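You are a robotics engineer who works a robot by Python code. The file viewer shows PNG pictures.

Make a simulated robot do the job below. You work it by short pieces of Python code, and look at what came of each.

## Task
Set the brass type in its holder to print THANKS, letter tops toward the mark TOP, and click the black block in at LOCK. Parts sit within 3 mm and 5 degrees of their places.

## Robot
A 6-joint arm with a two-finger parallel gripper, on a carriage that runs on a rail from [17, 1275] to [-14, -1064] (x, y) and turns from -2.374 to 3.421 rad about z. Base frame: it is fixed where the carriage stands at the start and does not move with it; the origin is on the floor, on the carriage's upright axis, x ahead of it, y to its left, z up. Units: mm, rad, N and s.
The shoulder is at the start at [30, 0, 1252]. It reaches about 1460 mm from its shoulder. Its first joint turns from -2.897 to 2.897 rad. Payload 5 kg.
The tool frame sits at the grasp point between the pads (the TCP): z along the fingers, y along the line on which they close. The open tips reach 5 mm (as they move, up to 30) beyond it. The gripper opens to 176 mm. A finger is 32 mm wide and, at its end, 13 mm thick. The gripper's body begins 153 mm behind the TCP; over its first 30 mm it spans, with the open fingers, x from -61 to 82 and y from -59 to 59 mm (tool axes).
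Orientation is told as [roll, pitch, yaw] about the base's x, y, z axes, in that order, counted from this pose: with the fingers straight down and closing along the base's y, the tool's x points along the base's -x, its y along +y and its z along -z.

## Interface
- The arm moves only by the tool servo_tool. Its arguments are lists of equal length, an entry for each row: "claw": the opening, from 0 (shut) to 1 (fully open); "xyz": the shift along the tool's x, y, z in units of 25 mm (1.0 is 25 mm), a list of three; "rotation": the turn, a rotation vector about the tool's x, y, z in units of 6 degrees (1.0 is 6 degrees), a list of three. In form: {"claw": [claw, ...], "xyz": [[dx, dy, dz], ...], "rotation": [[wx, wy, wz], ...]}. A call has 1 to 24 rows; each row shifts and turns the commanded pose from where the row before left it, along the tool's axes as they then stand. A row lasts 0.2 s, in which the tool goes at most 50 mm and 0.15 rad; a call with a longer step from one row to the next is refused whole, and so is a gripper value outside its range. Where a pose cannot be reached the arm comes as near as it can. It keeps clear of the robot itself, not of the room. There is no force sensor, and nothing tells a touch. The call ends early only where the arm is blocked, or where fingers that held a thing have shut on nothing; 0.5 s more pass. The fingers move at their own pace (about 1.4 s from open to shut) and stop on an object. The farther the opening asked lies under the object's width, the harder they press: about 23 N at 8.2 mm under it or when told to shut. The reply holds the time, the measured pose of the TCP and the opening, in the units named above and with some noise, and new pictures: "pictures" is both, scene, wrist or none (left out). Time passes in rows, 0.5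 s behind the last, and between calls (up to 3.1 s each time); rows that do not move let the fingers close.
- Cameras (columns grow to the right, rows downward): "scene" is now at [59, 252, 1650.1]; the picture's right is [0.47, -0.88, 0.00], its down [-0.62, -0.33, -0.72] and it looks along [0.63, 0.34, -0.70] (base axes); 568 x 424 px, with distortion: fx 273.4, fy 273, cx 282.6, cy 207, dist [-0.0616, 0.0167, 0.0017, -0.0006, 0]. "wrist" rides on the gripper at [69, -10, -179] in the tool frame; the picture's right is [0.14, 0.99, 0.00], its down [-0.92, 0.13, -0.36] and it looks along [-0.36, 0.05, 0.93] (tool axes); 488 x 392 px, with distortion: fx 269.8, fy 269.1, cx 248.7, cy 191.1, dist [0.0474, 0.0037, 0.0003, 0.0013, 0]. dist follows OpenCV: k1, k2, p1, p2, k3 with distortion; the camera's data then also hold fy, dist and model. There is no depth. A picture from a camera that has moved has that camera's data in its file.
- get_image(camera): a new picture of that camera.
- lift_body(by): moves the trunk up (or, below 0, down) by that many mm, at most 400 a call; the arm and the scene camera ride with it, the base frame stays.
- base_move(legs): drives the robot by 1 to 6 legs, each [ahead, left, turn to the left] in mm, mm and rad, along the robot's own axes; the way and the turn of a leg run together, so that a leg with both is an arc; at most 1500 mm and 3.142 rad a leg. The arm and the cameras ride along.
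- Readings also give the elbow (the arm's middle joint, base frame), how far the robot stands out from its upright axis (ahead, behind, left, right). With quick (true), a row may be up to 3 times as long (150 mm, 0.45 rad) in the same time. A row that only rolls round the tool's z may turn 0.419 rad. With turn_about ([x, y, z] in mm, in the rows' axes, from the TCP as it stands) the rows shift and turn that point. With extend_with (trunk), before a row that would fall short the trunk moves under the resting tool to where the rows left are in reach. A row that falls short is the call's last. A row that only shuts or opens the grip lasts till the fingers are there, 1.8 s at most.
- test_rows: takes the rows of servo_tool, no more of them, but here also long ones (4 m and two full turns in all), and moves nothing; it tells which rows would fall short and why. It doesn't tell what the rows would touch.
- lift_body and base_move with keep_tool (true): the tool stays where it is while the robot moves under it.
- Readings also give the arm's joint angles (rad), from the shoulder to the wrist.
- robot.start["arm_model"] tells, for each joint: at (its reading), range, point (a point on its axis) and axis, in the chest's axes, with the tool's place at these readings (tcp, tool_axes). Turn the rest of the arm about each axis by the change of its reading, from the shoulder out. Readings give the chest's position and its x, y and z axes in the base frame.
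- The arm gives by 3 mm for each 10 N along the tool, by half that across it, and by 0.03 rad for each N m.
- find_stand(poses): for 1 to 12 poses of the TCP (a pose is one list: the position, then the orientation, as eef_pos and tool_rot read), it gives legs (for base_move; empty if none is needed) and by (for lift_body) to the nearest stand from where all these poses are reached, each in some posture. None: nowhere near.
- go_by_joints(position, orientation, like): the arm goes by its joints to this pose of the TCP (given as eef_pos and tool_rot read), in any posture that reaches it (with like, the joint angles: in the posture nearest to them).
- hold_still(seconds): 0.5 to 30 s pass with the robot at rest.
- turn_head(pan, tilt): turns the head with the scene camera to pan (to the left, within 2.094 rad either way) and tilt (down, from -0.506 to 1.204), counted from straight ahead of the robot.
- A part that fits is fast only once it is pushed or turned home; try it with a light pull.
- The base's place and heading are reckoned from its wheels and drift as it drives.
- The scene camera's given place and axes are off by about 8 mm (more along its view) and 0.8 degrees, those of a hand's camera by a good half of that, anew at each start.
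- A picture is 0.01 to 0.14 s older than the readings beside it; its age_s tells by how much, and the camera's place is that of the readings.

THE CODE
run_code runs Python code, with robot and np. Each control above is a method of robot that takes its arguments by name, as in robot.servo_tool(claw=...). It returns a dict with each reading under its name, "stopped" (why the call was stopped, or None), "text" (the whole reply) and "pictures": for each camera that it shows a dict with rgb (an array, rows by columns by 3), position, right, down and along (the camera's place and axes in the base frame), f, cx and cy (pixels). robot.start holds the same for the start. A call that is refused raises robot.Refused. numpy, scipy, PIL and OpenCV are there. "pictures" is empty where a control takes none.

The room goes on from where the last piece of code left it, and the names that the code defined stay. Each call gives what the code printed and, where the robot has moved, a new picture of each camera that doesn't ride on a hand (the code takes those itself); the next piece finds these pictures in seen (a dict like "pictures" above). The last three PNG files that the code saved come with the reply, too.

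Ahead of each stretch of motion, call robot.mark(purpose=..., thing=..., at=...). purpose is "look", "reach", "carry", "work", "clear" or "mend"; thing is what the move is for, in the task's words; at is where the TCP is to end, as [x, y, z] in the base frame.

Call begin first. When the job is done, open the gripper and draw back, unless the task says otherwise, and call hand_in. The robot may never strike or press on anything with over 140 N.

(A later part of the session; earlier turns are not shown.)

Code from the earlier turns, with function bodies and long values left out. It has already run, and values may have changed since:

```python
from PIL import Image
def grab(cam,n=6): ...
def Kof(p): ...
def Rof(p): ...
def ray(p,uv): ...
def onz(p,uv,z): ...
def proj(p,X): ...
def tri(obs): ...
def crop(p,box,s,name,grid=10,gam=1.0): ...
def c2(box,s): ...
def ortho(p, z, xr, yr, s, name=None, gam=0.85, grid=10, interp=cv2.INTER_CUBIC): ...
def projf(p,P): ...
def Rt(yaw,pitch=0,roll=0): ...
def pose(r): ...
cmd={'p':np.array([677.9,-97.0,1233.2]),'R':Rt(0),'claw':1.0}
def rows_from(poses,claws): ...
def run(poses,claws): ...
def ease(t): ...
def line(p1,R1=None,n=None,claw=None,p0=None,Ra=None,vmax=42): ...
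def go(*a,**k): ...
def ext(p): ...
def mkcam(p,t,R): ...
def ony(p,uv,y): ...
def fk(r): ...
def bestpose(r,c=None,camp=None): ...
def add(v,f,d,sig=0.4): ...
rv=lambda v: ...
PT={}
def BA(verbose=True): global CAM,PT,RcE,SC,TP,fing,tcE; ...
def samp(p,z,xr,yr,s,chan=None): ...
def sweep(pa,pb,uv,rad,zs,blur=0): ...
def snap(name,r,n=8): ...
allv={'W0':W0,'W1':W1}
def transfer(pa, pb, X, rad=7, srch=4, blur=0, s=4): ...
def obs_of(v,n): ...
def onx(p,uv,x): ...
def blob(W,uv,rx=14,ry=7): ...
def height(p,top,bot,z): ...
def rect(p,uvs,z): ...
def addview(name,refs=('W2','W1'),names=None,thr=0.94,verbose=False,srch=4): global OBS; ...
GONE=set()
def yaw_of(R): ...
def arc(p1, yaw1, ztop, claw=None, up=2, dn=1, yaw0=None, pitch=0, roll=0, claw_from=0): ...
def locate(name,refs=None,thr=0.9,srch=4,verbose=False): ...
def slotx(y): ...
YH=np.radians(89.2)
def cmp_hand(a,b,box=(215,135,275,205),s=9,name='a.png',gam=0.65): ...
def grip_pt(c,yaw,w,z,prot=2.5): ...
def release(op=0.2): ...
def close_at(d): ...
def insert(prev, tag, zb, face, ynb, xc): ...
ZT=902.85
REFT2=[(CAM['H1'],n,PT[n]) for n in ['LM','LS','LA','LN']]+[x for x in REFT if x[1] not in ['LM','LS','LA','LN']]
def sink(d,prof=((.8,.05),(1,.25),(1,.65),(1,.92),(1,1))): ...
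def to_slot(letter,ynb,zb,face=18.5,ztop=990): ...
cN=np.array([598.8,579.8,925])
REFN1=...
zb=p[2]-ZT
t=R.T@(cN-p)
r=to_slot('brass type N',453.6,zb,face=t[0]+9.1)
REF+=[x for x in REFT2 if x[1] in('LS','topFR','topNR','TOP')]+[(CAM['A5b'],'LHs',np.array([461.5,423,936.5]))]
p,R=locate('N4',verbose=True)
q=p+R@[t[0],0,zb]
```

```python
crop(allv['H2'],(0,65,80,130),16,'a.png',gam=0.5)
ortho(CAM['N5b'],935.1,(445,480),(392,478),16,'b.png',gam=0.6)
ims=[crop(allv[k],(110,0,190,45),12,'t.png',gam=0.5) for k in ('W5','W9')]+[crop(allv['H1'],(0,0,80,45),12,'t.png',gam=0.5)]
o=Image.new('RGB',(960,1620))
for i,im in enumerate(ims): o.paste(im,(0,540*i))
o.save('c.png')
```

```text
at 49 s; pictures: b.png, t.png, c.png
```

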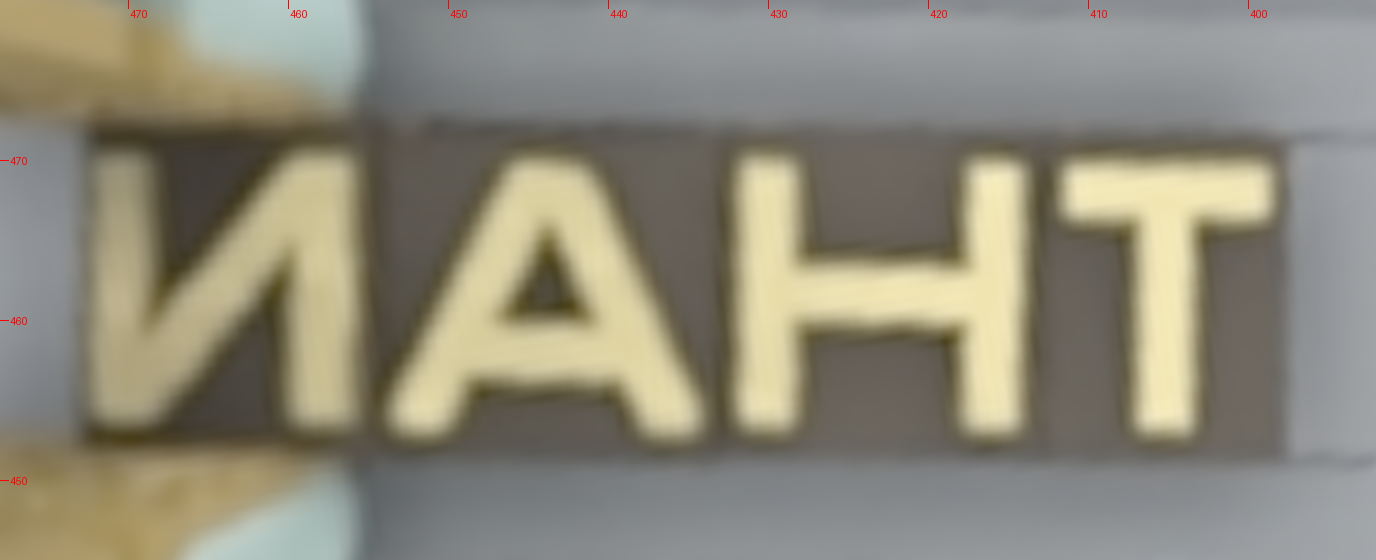

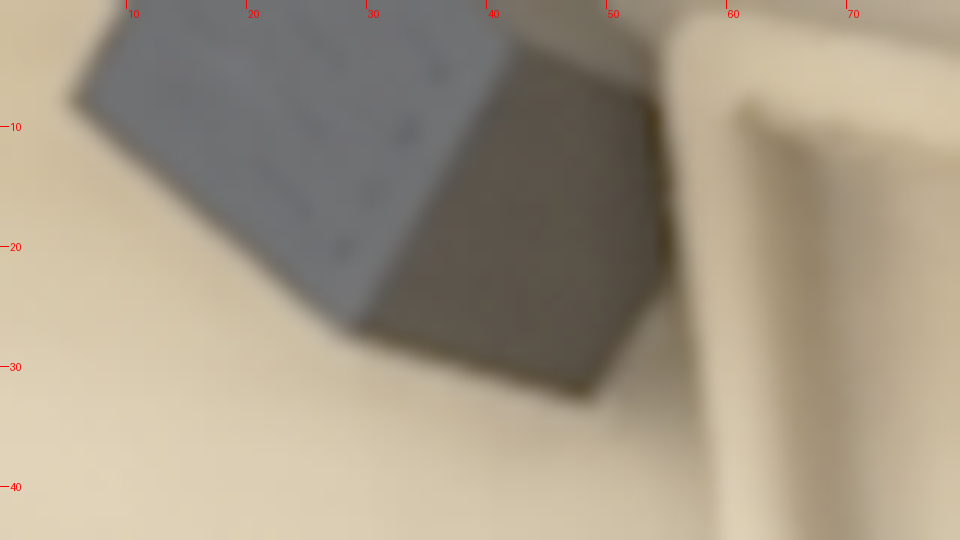

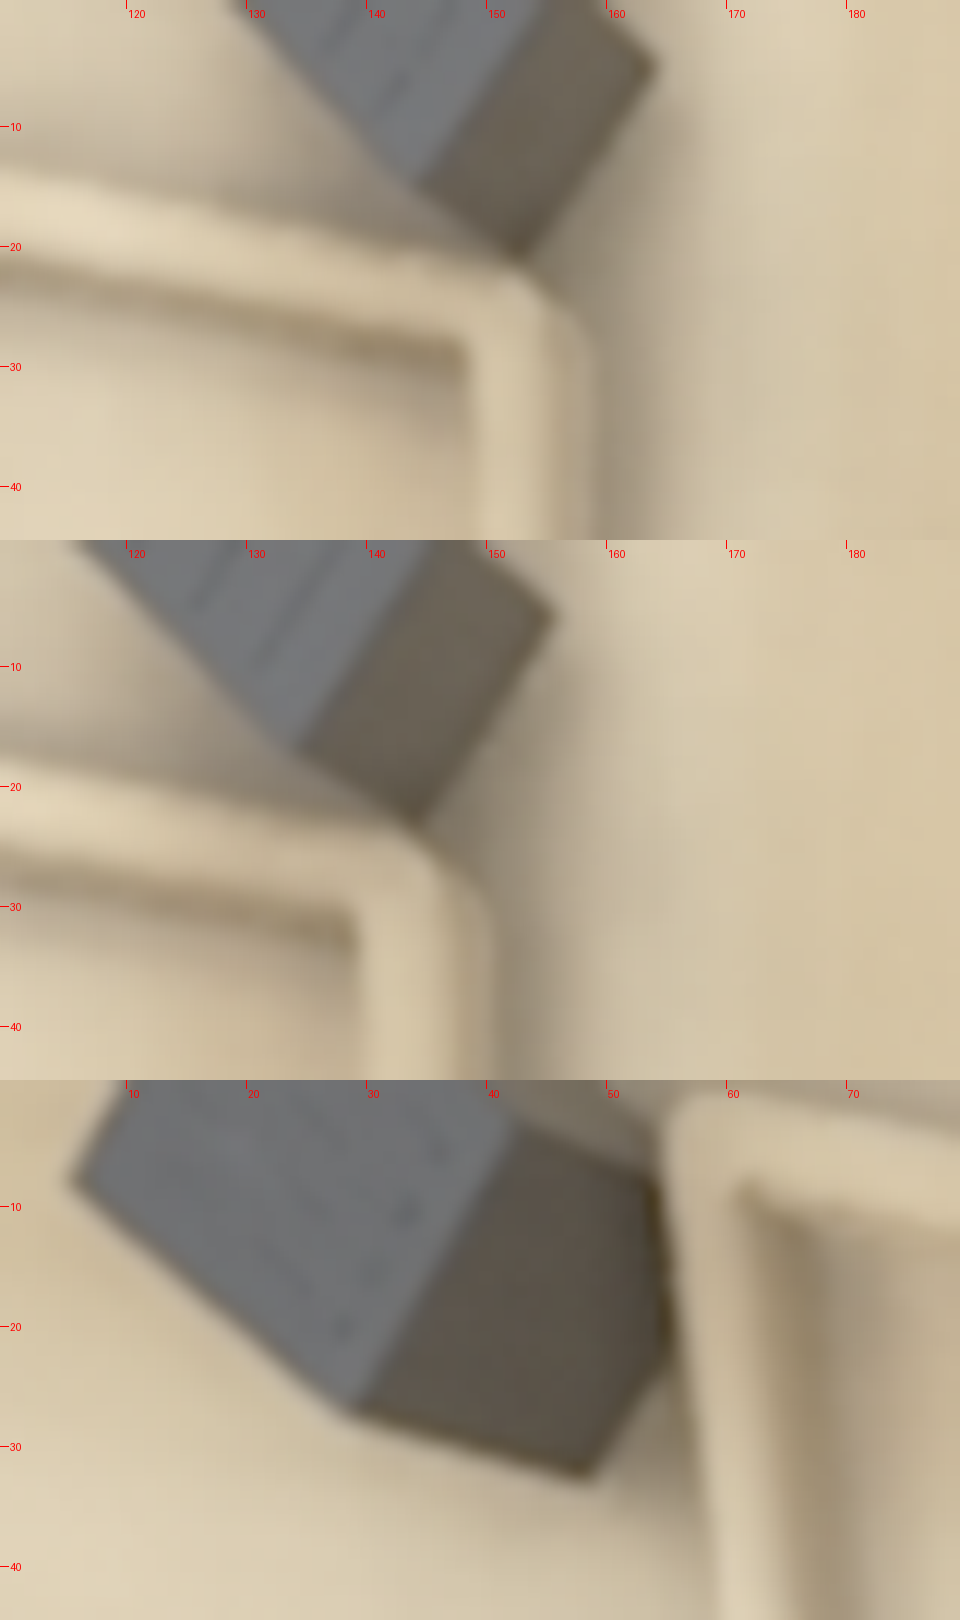

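View /workdir/runs/start0/a.png

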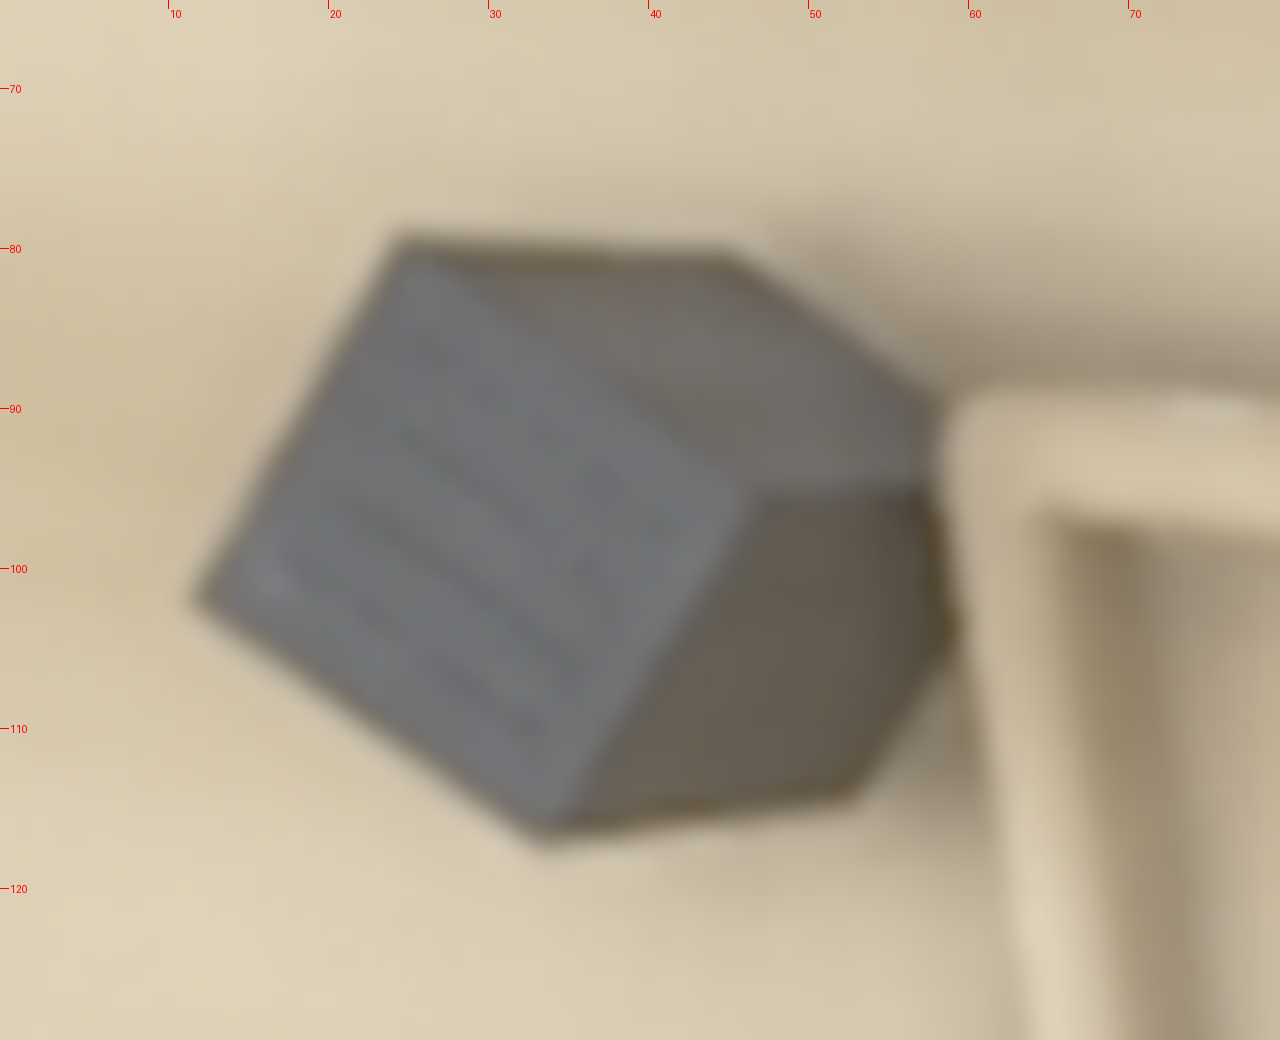

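```python
a=c2((0,65),16);h=c2((0,0),12);w5=c2((110,0),12)
print(tri([(CAM['H2'],a(763,490)),(CAM['H1'],h(523,45)),(CAM['W5'],w5(415,188))]))
print(tri([(CAM['H2'],a(541,852)),(CAM['H1'],h(348,338))]),tri([(CAM['H2'],a(186,600)),(CAM['H1'],h(65,100))]))
print('bottom',tri([(CAM['H2'],a(858,803)),(CAM['H1'],h(593,404))]))
for z in (919,921): rect(CAM['H2'],[a(397,230),a(763,490),a(541,852),a(186,600)],z)
print(height(CAM['H2'],a(541,852),a(858,803),920),height(CAM['H2'],a(397,230),a(735,250),920))
ortho(CAM['A1'],925,(570,602),(495,530),28,'a.png',gam=1)
ortho(CAM['W5'],925,(620,655),(385,422),28,'b.png',gam=1)
ortho(CAM['H1'],925,(570,602),(435,470),28,'c.png',gam=1)
```

```text
(array([549.60130772, 306.848147  , 917.19354125]), [array([-0.2,  0.2]), array([ 0.1, -0. ]), array([0.1, 0.1])])
(array([565.91999903, 295.66751445, 918.79453151]), [array([-0., -0.]), array([0., 0.])]) (array([556.67438417, 282.67529008, 918.2020158 ]), [array([-0.2, -0. ]), array([0.2, 0.1])])
bottom (array([565.65463075, 295.00495894, 897.32017999]), [array([-0.2, -0. ]), array([0.2, 0.1])])
c [553.  295.7] e1 15.5 @54.0  e2 20.4 @-36.7
c [552.8 297.2] e1 15.4 @54.0  e2 20.2 @-36.7
20.7 19.8
at 49 s; pictures: a.png, b.png, c.png
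```

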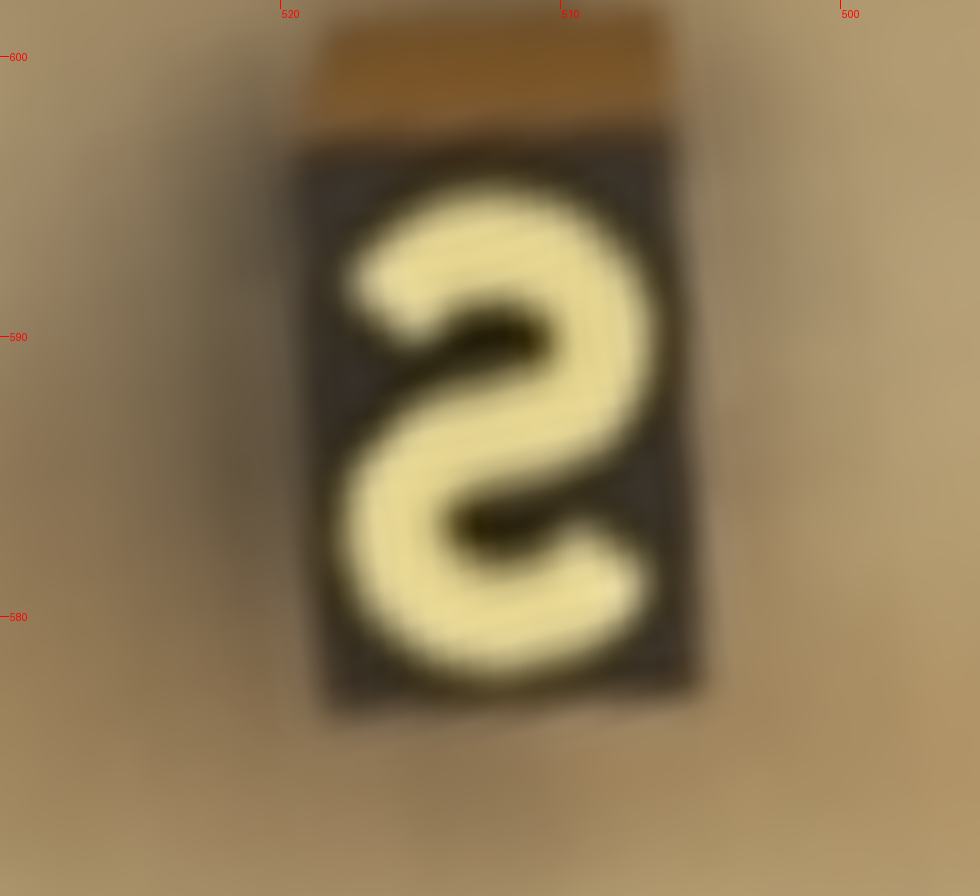

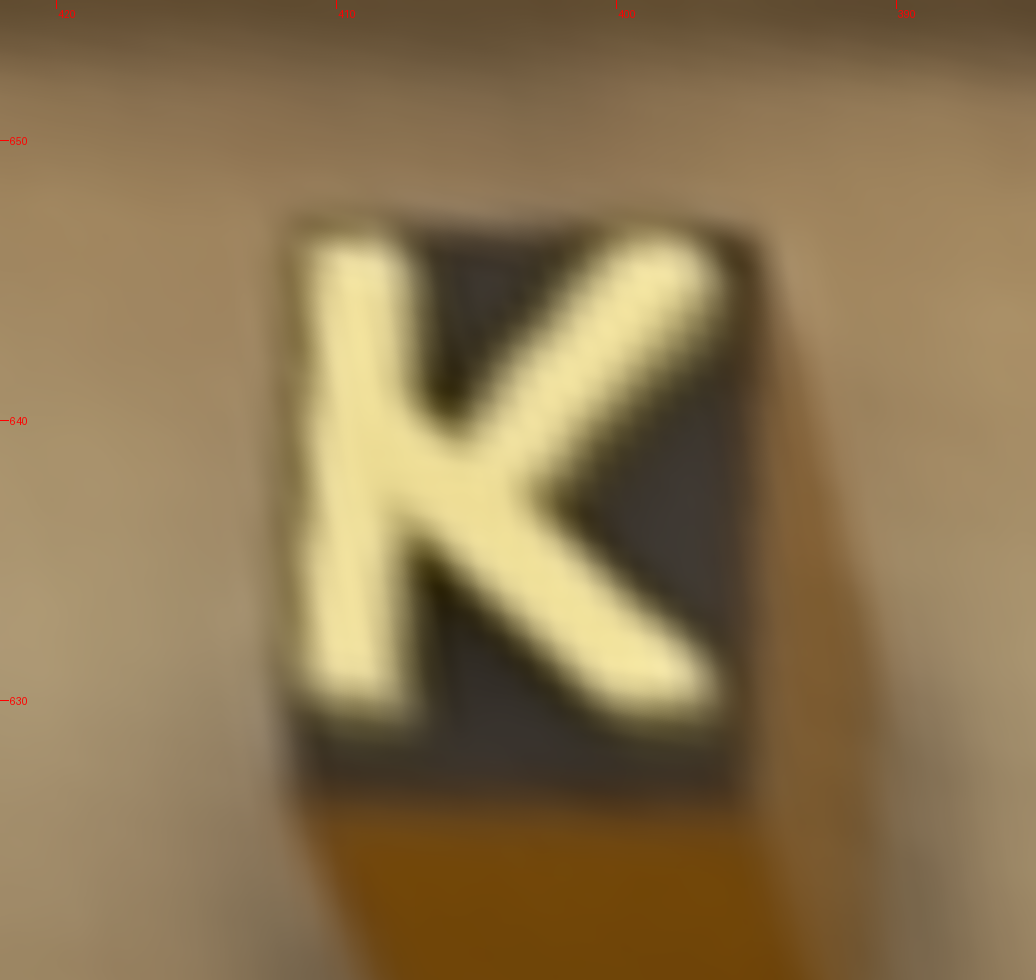

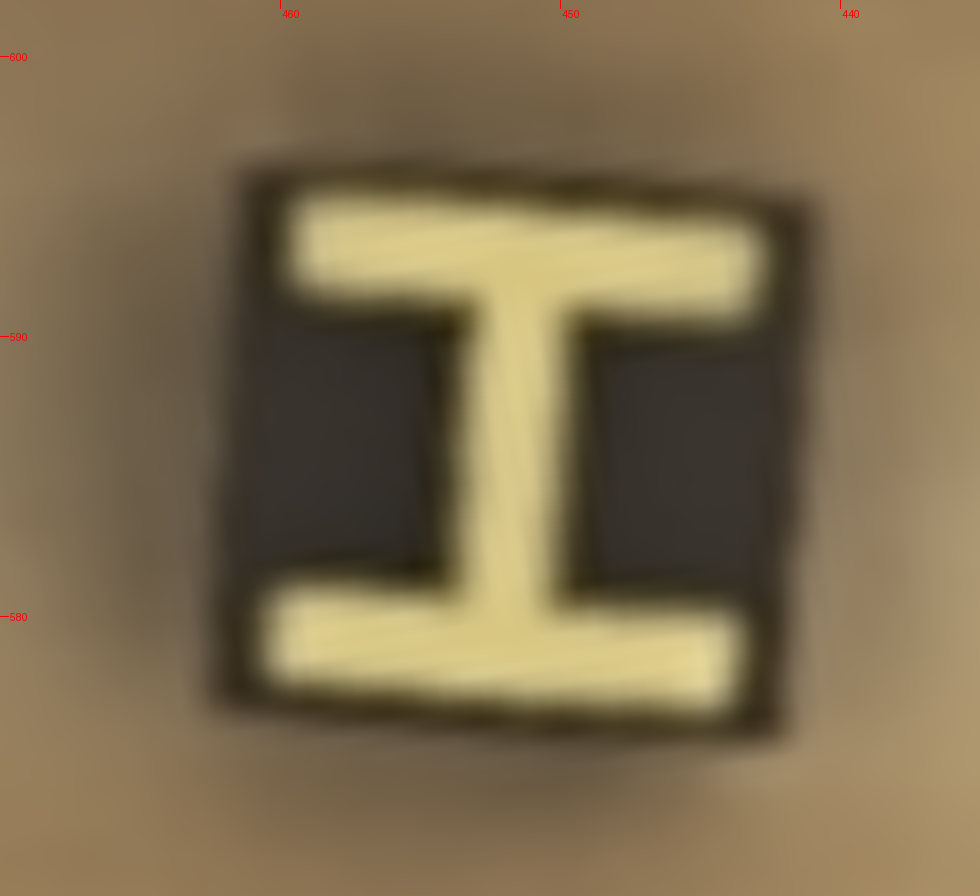

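```python
def half_turn(p1,yaw0,yaw1,ztop,claw,start=2,end=2):
    p0=cmd['p'];p1=np.array(p1,float);n=24;i=np.arange(1,n+1)
    w=np.ones(n);w[:3]=[0.1,0.5,0.9];w[-3:]=[0.95,0.6,0.2];sy=np.cumsum(w)/w.sum()
    s=ease(np.clip((i-start)/(n-start-end),0,1))
    z=p0[2]+(ztop-p0[2])*ease(np.clip(i/4,0,1))+(p1[2]-ztop)*ease(np.clip((i-(n-4))/4,0,1))
    return [(np.r_[p0[:2]+(p1[:2]-p0[:2])*s[k],z[k]],Rt(yaw0+(yaw1-yaw0)*sy[k])) for k in range(n)],[claw]*n
yK=np.radians(-90.9);cK=np.array([636.7,403.6,925]);gK=grip_pt(cK,yK,16.8,946.5)
P,C=half_turn(gK+[0,0,20],YH,yK,988,0.2,end=1)
print(robot.test_rows(**rows_from(P,C))['text'],np.abs(rows_from(P,C)['rotation']).max()*np.radians(6))
robot.mark(purpose='clear',thing='brass type N',at=cmd['p'].round(1).tolist())
release(0.2)
robot.mark(purpose='reach',thing='brass type K',at=gK.round(1).tolist())
r=run(P,C)
snap('K1',r)
p,R=locate('K1',REFT2,verbose=True);print('in tool',R.T@(cK-p))
crop(allv['K1'],(0,0,488,392),2,'a.png',grid=20)
ortho(CAM['K1'],925,(595,680),(350,450),11,'b.png')
```

```text
every row is in reach 0.1479217874278493
t 50.0 pos [462.2, 473.2, 953.9] rot [0.005, 0.0, 1.553] w 35.2 err [ 0.7 -0.5 -1.4] [ 0.0001  0.005  -0.0038]
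t 55.3 pos [636.9, 393.0, 964.7] rot [0.0, 0.003, -1.591] w 35.2 err [ 0.4 -0.7 -1.8] [ 0.003  -0.0001 -0.0045]
best [637.  393.7 965.2] vs cmd [ 0.4  0.  -1.3] [ 4.0000e-04  3.6000e-03 -1.5921e+00] fk [637.3 394.2 965. ]
LM 0.984 [-0.52374162 -0.61803985]
LK 0.981 [-0.37257188 -0.30441511]
TOP 0.995 [-1.79212288 -0.26399663]
topFL 0.969 [-1.33407007 -0.13030839]
topFR 0.952 [-1.35931699 -0.19127351]
topNL 0.995 [-1.905988   -0.11009352]
topNR 0.996 [-1.81597248 -0.48169485]
located 7 rms 0.22 tcp [637.56 393.68 963.63] vs cmd [ 1.02 -0.02 -2.87] rpy deg [ 8.000e-02  1.900e-01 -9.135e+01]
in tool [ 9.76729448 -1.14650719 38.66230085]
at 55 s; pictures: scene, a.png, b.png
```

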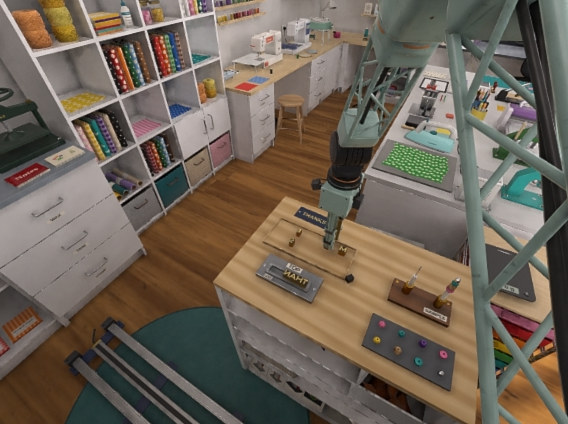

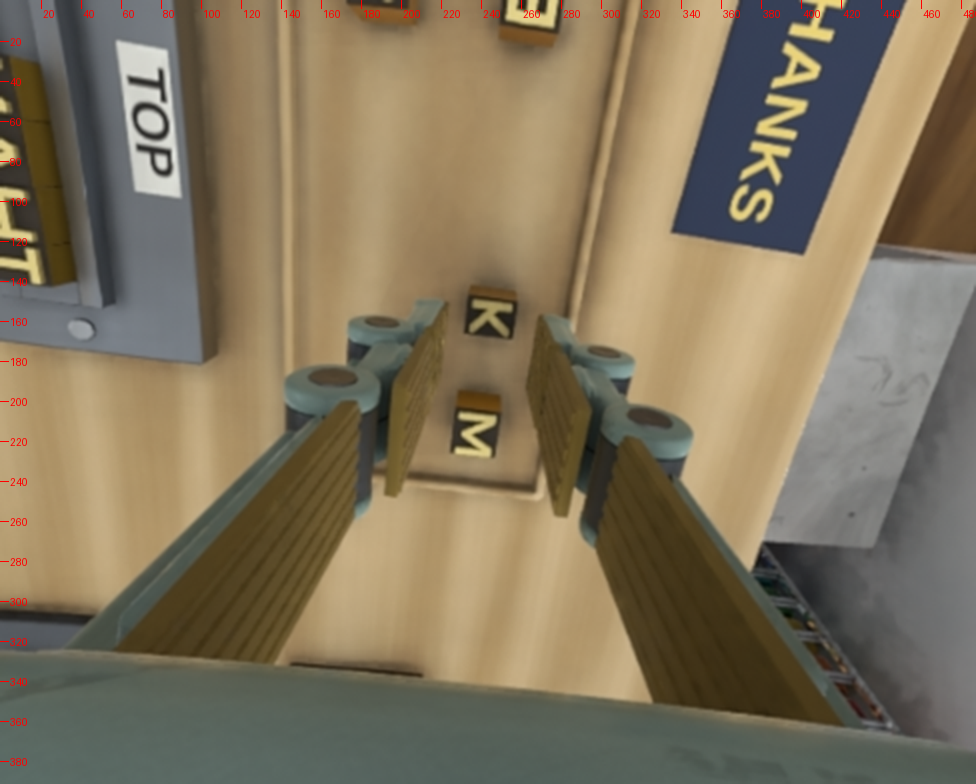

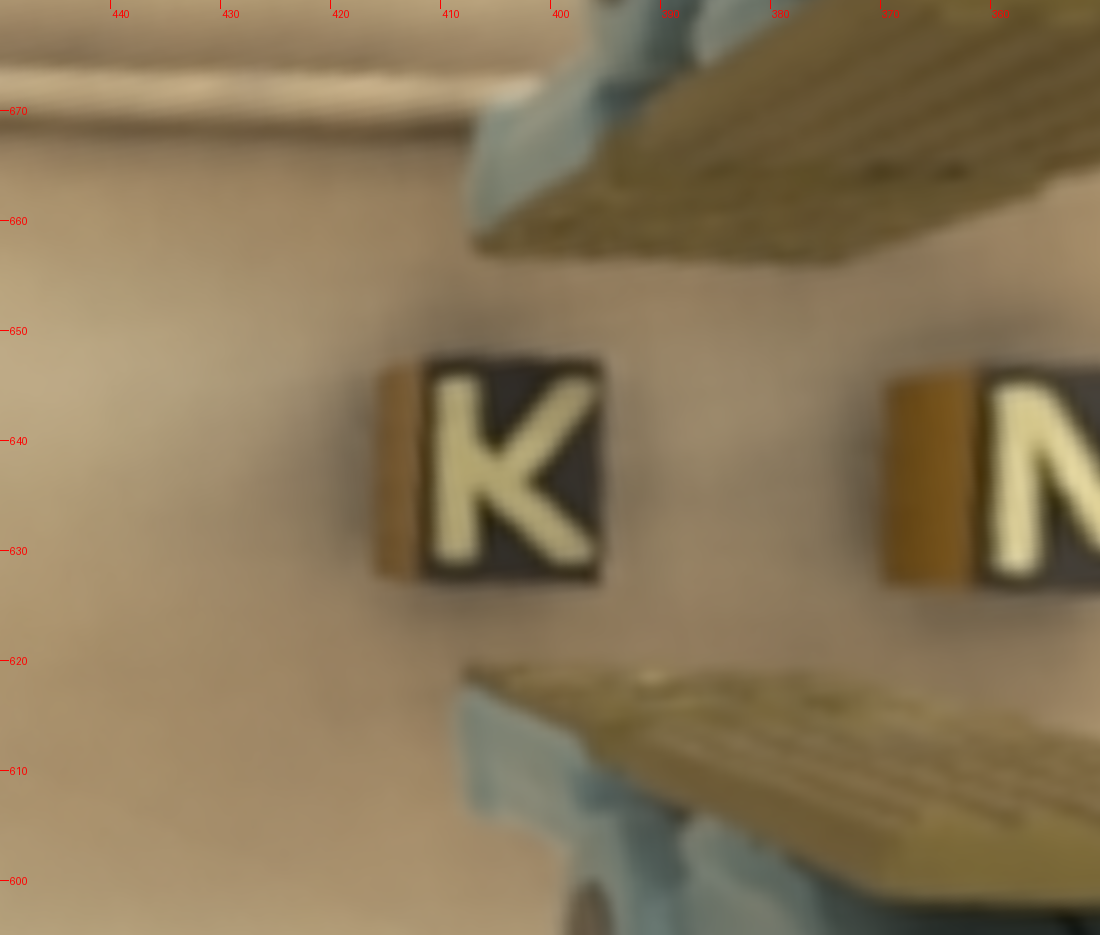

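```python
cK=np.array([637.2,403.5,925])
r=sink([-0.5,-0.3,944.4-963.6])
snap('K2',r);p,R=locate('K2',REFT2);t=R.T@(cK-p);print('in tool',t)
ortho(CAM['K2'],925,(595,680),(350,450),11,'b.png')
```

```text
t 56.5 pos [636.8, 392.8, 944.1] rot [0.0, 0.003, -1.591] w 35.2 err [ 0.8 -0.6 -3.2] [ 0.003  -0.0001 -0.0045]
best [637.  392.8 945.3] vs cmd [ 0.9 -0.6 -2. ] [-1.0000e-04  3.1000e-03 -1.5912e+00] fk [637.4 392.5 944.9]
located 7 rms 0.31 tcp [637.46 392.68 944.11] vs cmd [ 1.41 -0.72 -3.19] rpy deg [ 4.000e-02  1.800e-01 -9.124e+01]
in tool [10.75367216 -0.5064706  19.14823832]
at 57 s; pictures: scene, b.png
```

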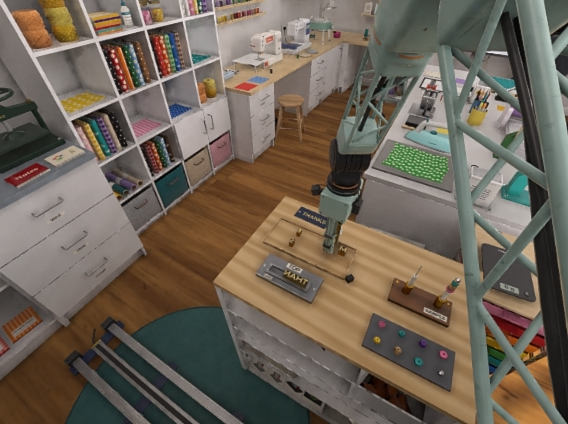

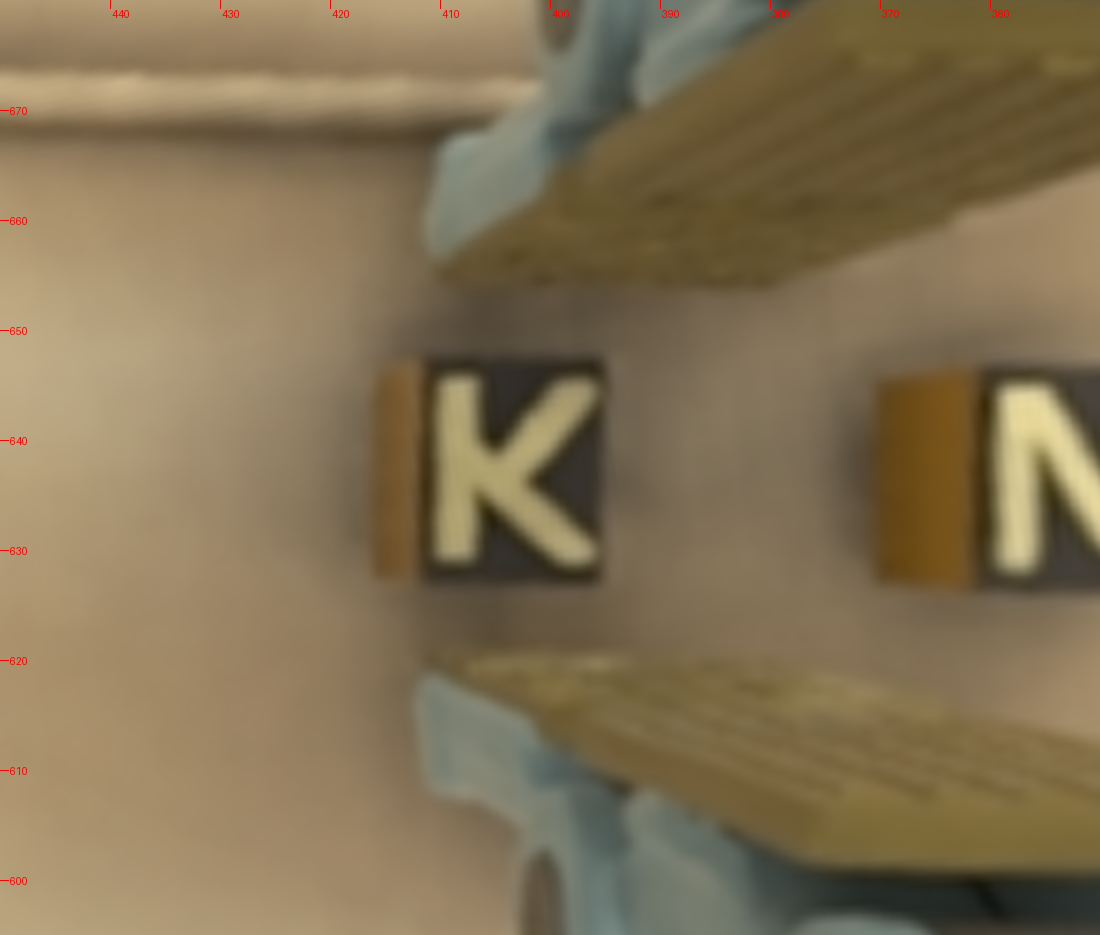

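```python
GONE.add('LK')
r=run([(cmd['p'],cmd['R'])],[0.0]);snap('K3',r)
p,R=locate('K3',REFT2);zb=p[2]-ZT;t=R.T@(cK-p);print('zb',zb,t)
assert 17<r['width']<24
face=t[0]+8.65;y=472.9+4.5+face
robot.mark(purpose='carry',thing='brass type K',at=[round(slotx(y),1),round(472.9+face,1),round(913+zb,1)])
P,C=half_turn([slotx(y)-0.8,y,921.4+4.5+zb],yK,YH,992,0.0,start=3,end=3)
r=run(P,C)
REF=[x for x in REF if x[1] not in('scR','outFR','outNR')]+[(CAM['N5b'],'LAs',np.array([461.7,443.5,936.5]))]
snap('K4',r);p,R=locate('K4');q=p+R@[t[0],0,zb];print(q,q[0]-slotx(q[1]))
cmp_hand('K3','K4')
crop(allv['K4'],(0,0,488,392),2,'b.png',grid=20)
ortho(CAM['K4'],p[2]-zb+22.1,(430,495),(440,530),14,'c.png',gam=0.7)
```

```text
t 57.3 pos [636.8, 392.8, 944.2] rot [0.001, 0.004, -1.59] w 21.6 err [ 0.8 -0.6 -3.1] [ 0.004  -0.0011 -0.0035]
best [636.9 392.6 945.5] vs cmd [ 0.8 -0.8 -1.8] [ 1.1000e-03  3.6000e-03 -1.5898e+00] fk [637.1 392.  945.2]
located 6 rms 0.31 tcp [637.64 392.78 944.44] vs cmd [ 1.6  -0.62 -2.86] rpy deg [  0.1    0.21 -91.21]
zb 41.59246349650732 [10.63299728 -0.69886096 19.48060604]
t 62.6 pos [462.0, 495.2, 967.3] rot [0.002, 0.0, 1.553] w 21.6 err [ 0.3 -1.5 -0.2] [ 0.      0.002  -0.0038]
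best [462.4 496.1 967.3] vs cmd [ 0.7 -0.6 -0.2] [ 1.1000e-03 -4.0000e-04  1.5511e+00] fk [462.9 496.1 967.1]
located 9 rms 0.17 tcp [462.5  495.55 966.5 ] vs cmd [ 0.76 -1.13 -0.99] rpy deg [ 6.00e-02 -1.00e-02  8.89e+01]
[462.25270022 484.93221161 924.90939874] -0.12275074187510882
at 63 s; pictures: scene, a.png, b.png, c.png
```

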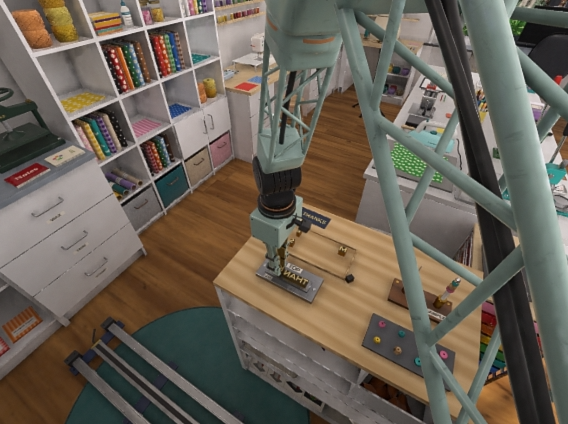

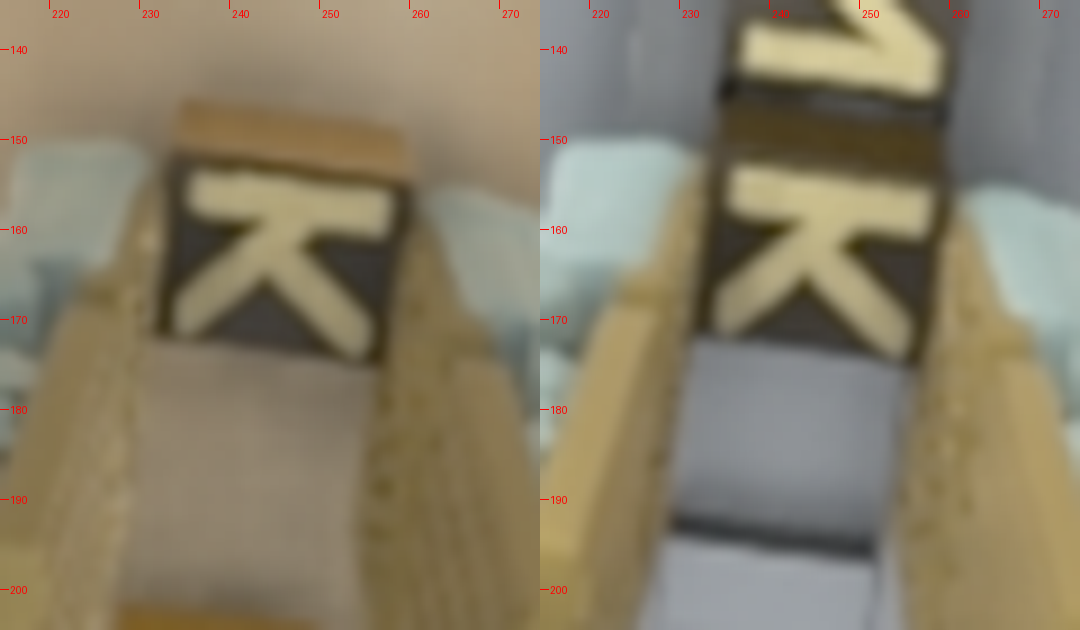

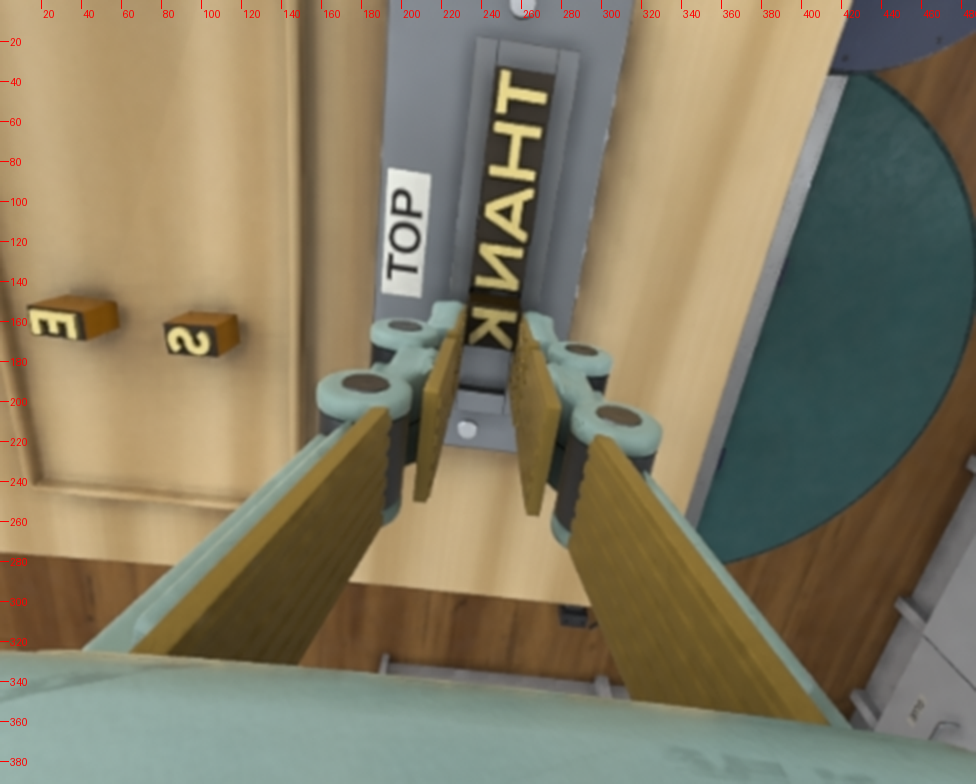

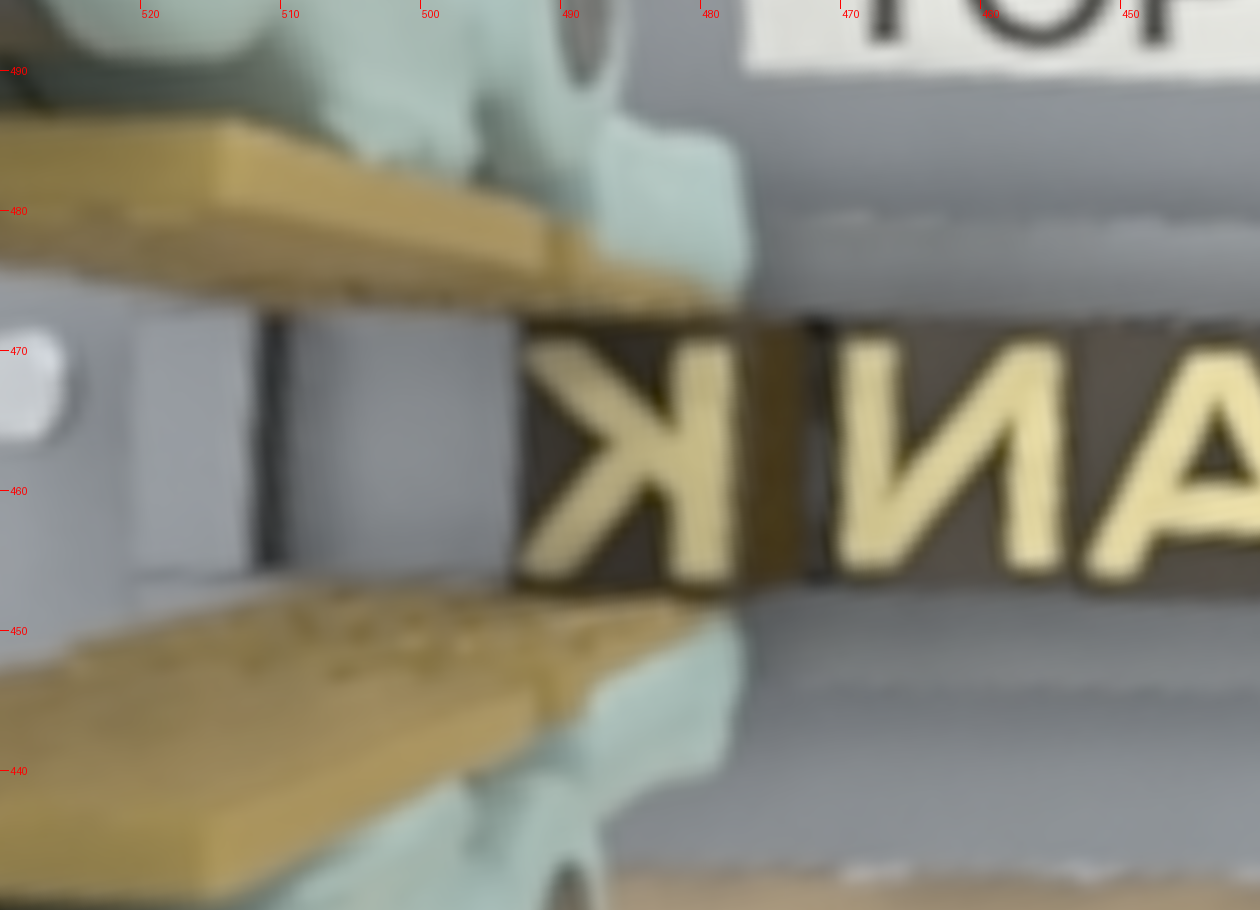

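```python
def insert(prev,tag,zb,face,ynb,xc,over=1.2):
    p,R=TP[prev];q=p+R@[xc,0,zb];gap=(p+R@[face,0,zb-10])[1]-ynb
    dy=-(gap-2.0)
    a=cmd['p']+[slotx(q[1]+dy)-q[0],dy,915.0-q[2]];c0=cmd['p'].copy()
    P=[(c0+(a-c0)*[sx,sy,sz],cmd['R']) for sx,sy,sz in [(1,.3,.1),(1,.6,.45),(1,.9,.85),(1,1,1)]]
    r=run(P,[0.0]*4);snap(tag+'a',r);p,R=locate(tag+'a');q=p+R@[xc,0,zb];gap=(p+R@[face,0,zb-10])[1]-ynb
    print('bottom',q.round(2),'dx',round(q[0]-slotx(q[1]),2),'gap',gap.round(2))
    if q[2]>917: print('NOT IN');return False
    c0=cmd['p'].copy();d=np.array([-0.014*gap,-(gap+over),913.5-q[2]])
    r=run([(c0+d*[.7,.7,0],cmd['R']),(c0+d*[1,1,.3],cmd['R']),(c0+d,cmd['R'])],[0.0]*3);snap(tag+'b',r);p,R=locate(tag+'b');q=p+R@[xc,0,zb];gap=(p+R@[face,0,zb-10])[1]-ynb
    print('bottom',q.round(2),'dx',round(q[0]-slotx(q[1]),2),'gap',gap.round(2));return True
ok=insert('K4','K5',zb,19.4,472.9,10.7)
k='K5b' if ok else 'K5a'
cmp_hand('K4',k)
ortho(CAM[k],935.1,(435,490),(385,530),10,'c.png',gam=0.7)
crop(allv[k],(0,0,488,392),2,'b.png',grid=20)
```

```text
t 63.8 pos [462.2, 493.8, 956.9] rot [-0.001, 0.0, 1.56] w 21.6 err [ 0.4 -1.6 -0.7] [-0.     -0.001   0.0032]
best [462.4 494.7 957.3] vs cmd [ 0.6 -0.7 -0.3] [-1.7000e-03 -8.0000e-04  1.5609e+00] fk [462.5 495.  957. ]
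located 9 rms 0.18 tcp [462.04 493.68 956.37] vs cmd [ 0.2  -1.74 -1.21] rpy deg [-1.100e-01 -3.000e-02  8.941e+01]
bottom [462.01 483.   914.77] dx -0.33 gap 1.4
t 64.7 pos [460.6, 492.3, 955.1] rot [0.003, 0.0, 1.56] w 21.6 err [-1.2 -0.5 -1.2] [0.     0.003  0.0032]
best [461.7 492.5 955.4] vs cmd [-0.1 -0.3 -0.9] [2.3000e-03 2.0000e-04 1.5596e+00] fk [462.2 492.6 955.2]
located 9 rms 0.18 tcp [462.32 491.78 954.73] vs cmd [ 0.5  -1.04 -1.58] rpy deg [1.000e-01 3.000e-02 8.935e+01]
bottom [462.12 481.06 913.14] dx -0.2 gap -0.53
at 65 s; pictures: scene, a.png, c.png, b.png
```

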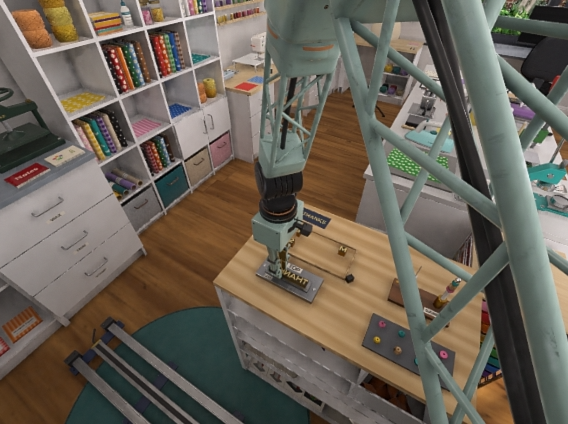

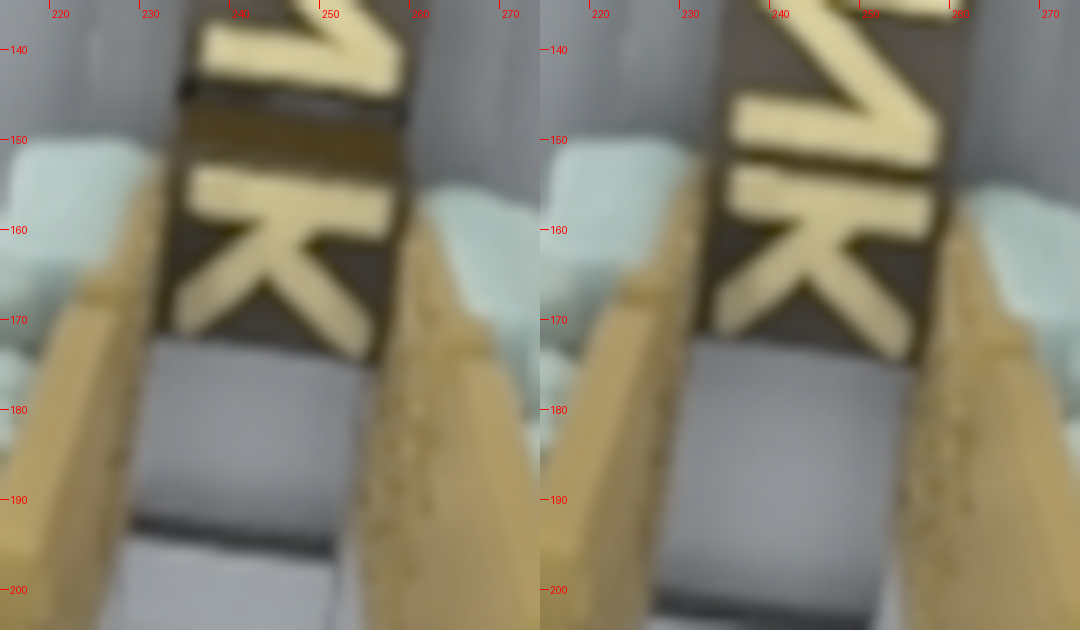

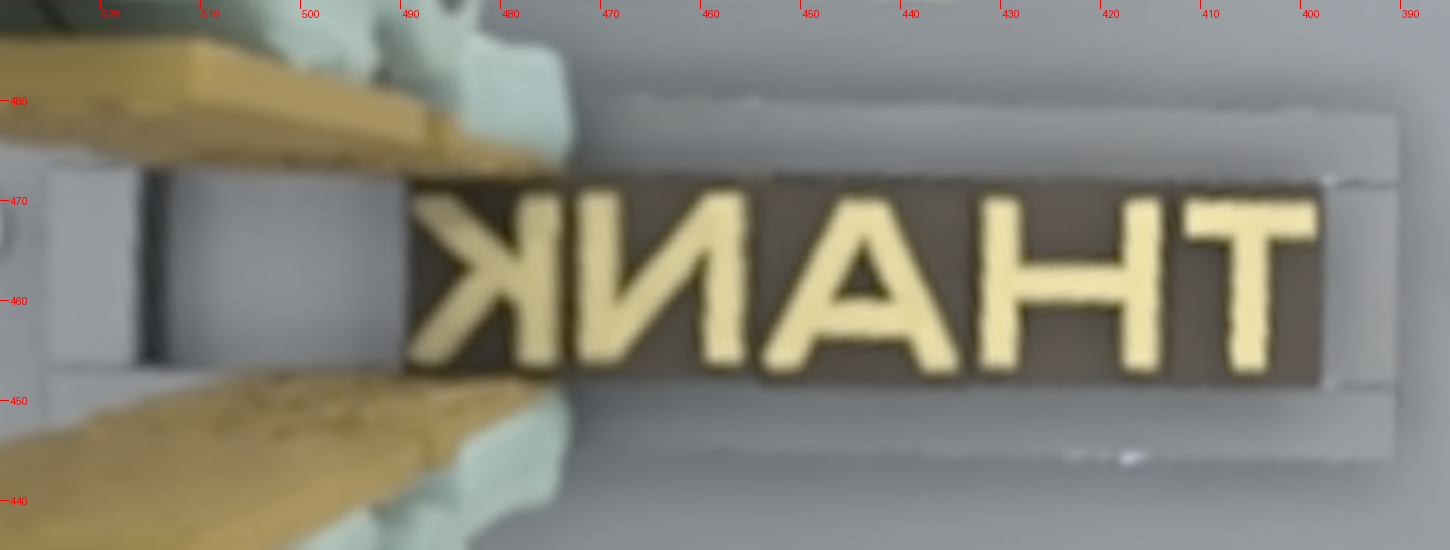

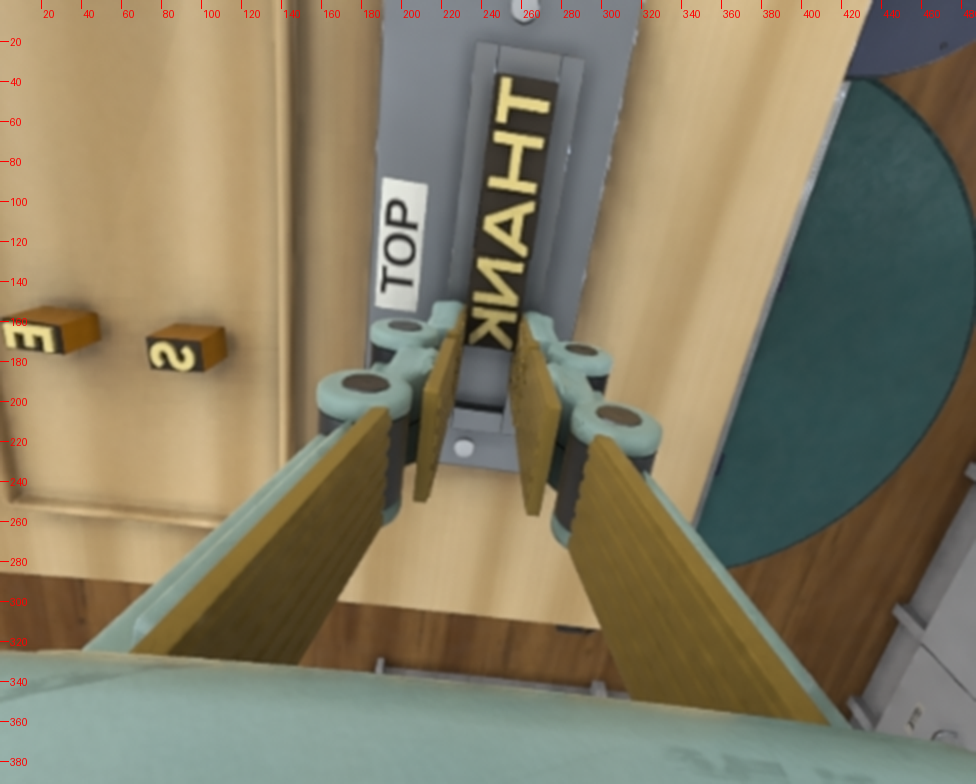

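```python
robot.mark(purpose='clear',thing='brass type K',at=cmd['p'].round(1).tolist())
release(0.2)
yS=np.radians(93);cS=np.array([586.8,512.0,925]);gS=grip_pt(cS,yS,13.8,946.5)
robot.mark(purpose='reach',thing='brass type S',at=gS.round(1).tolist())
P,C=arc(gS+[0,0,20],yS,985,up=2,dn=0);print(np.array([p for p,_ in P]).round(0))
r=run(P,C)
snap('S1',r)
p,R=locate('S1',REFT2,verbose=True);print('in tool',R.T@(cS-p))
crop(allv['S1'],(0,0,488,392),2,'a.png',grid=20)
ortho(CAM['S1'],925,(550,625),(470,560),13,'b.png')
```

```text
t 65.5 pos [460.6, 492.3, 955.1] rot [0.001, 0.0, 1.56] w 35.3 err [-1.2 -0.5 -1.2] [0.     0.001  0.0032]
[[462. 493. 964.]
 [462. 493. 978.]
 [475. 496. 985.]
 [508. 504. 985.]
 [540. 512. 980.]
 [573. 520. 971.]
 [586. 523. 966.]]
t 67.5 pos [590.4, 523.3, 964.0] rot [0.002, 0.006, 1.619] w 35.3 err [ 4.2 -0.1 -2.5] [-0.0061  0.0017 -0.0042]
best [589.3 523.2 965. ] vs cmd [ 3.1 -0.2 -1.5] [0.0025 0.0053 1.6198] fk [590.1 523.3 964.6]
LS 0.977 [-1.49422833  1.00387781]
LE 0.972 [-1.15065671  1.19887141]
carddot 0.987 [-0.8473023   1.41680044]
cardNL 0.995 [-0.57078798  1.37104911]
cardFL 0.992 [-0.46645365  1.64708789]
TOP 0.991 [-2.09346479  0.8271843 ]
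topFL 0.984 [-1.70028517  0.91574124]
topFR 0.937 [-1.43562393  0.90307986]
topNL 0.998 [-2.07716257  1.02977336]
topNR 0.996 [-2.21099833  0.7403543 ]
located 10 rms 0.21 tcp [590.72 522.35 963.64] vs cmd [ 4.51 -1.04 -2.86] rpy deg [ 0.13  0.31 92.8 ]
in tool [ 9.93638951  4.32889623 38.70134065]
at 68 s; pictures: scene, a.png, b.png
```

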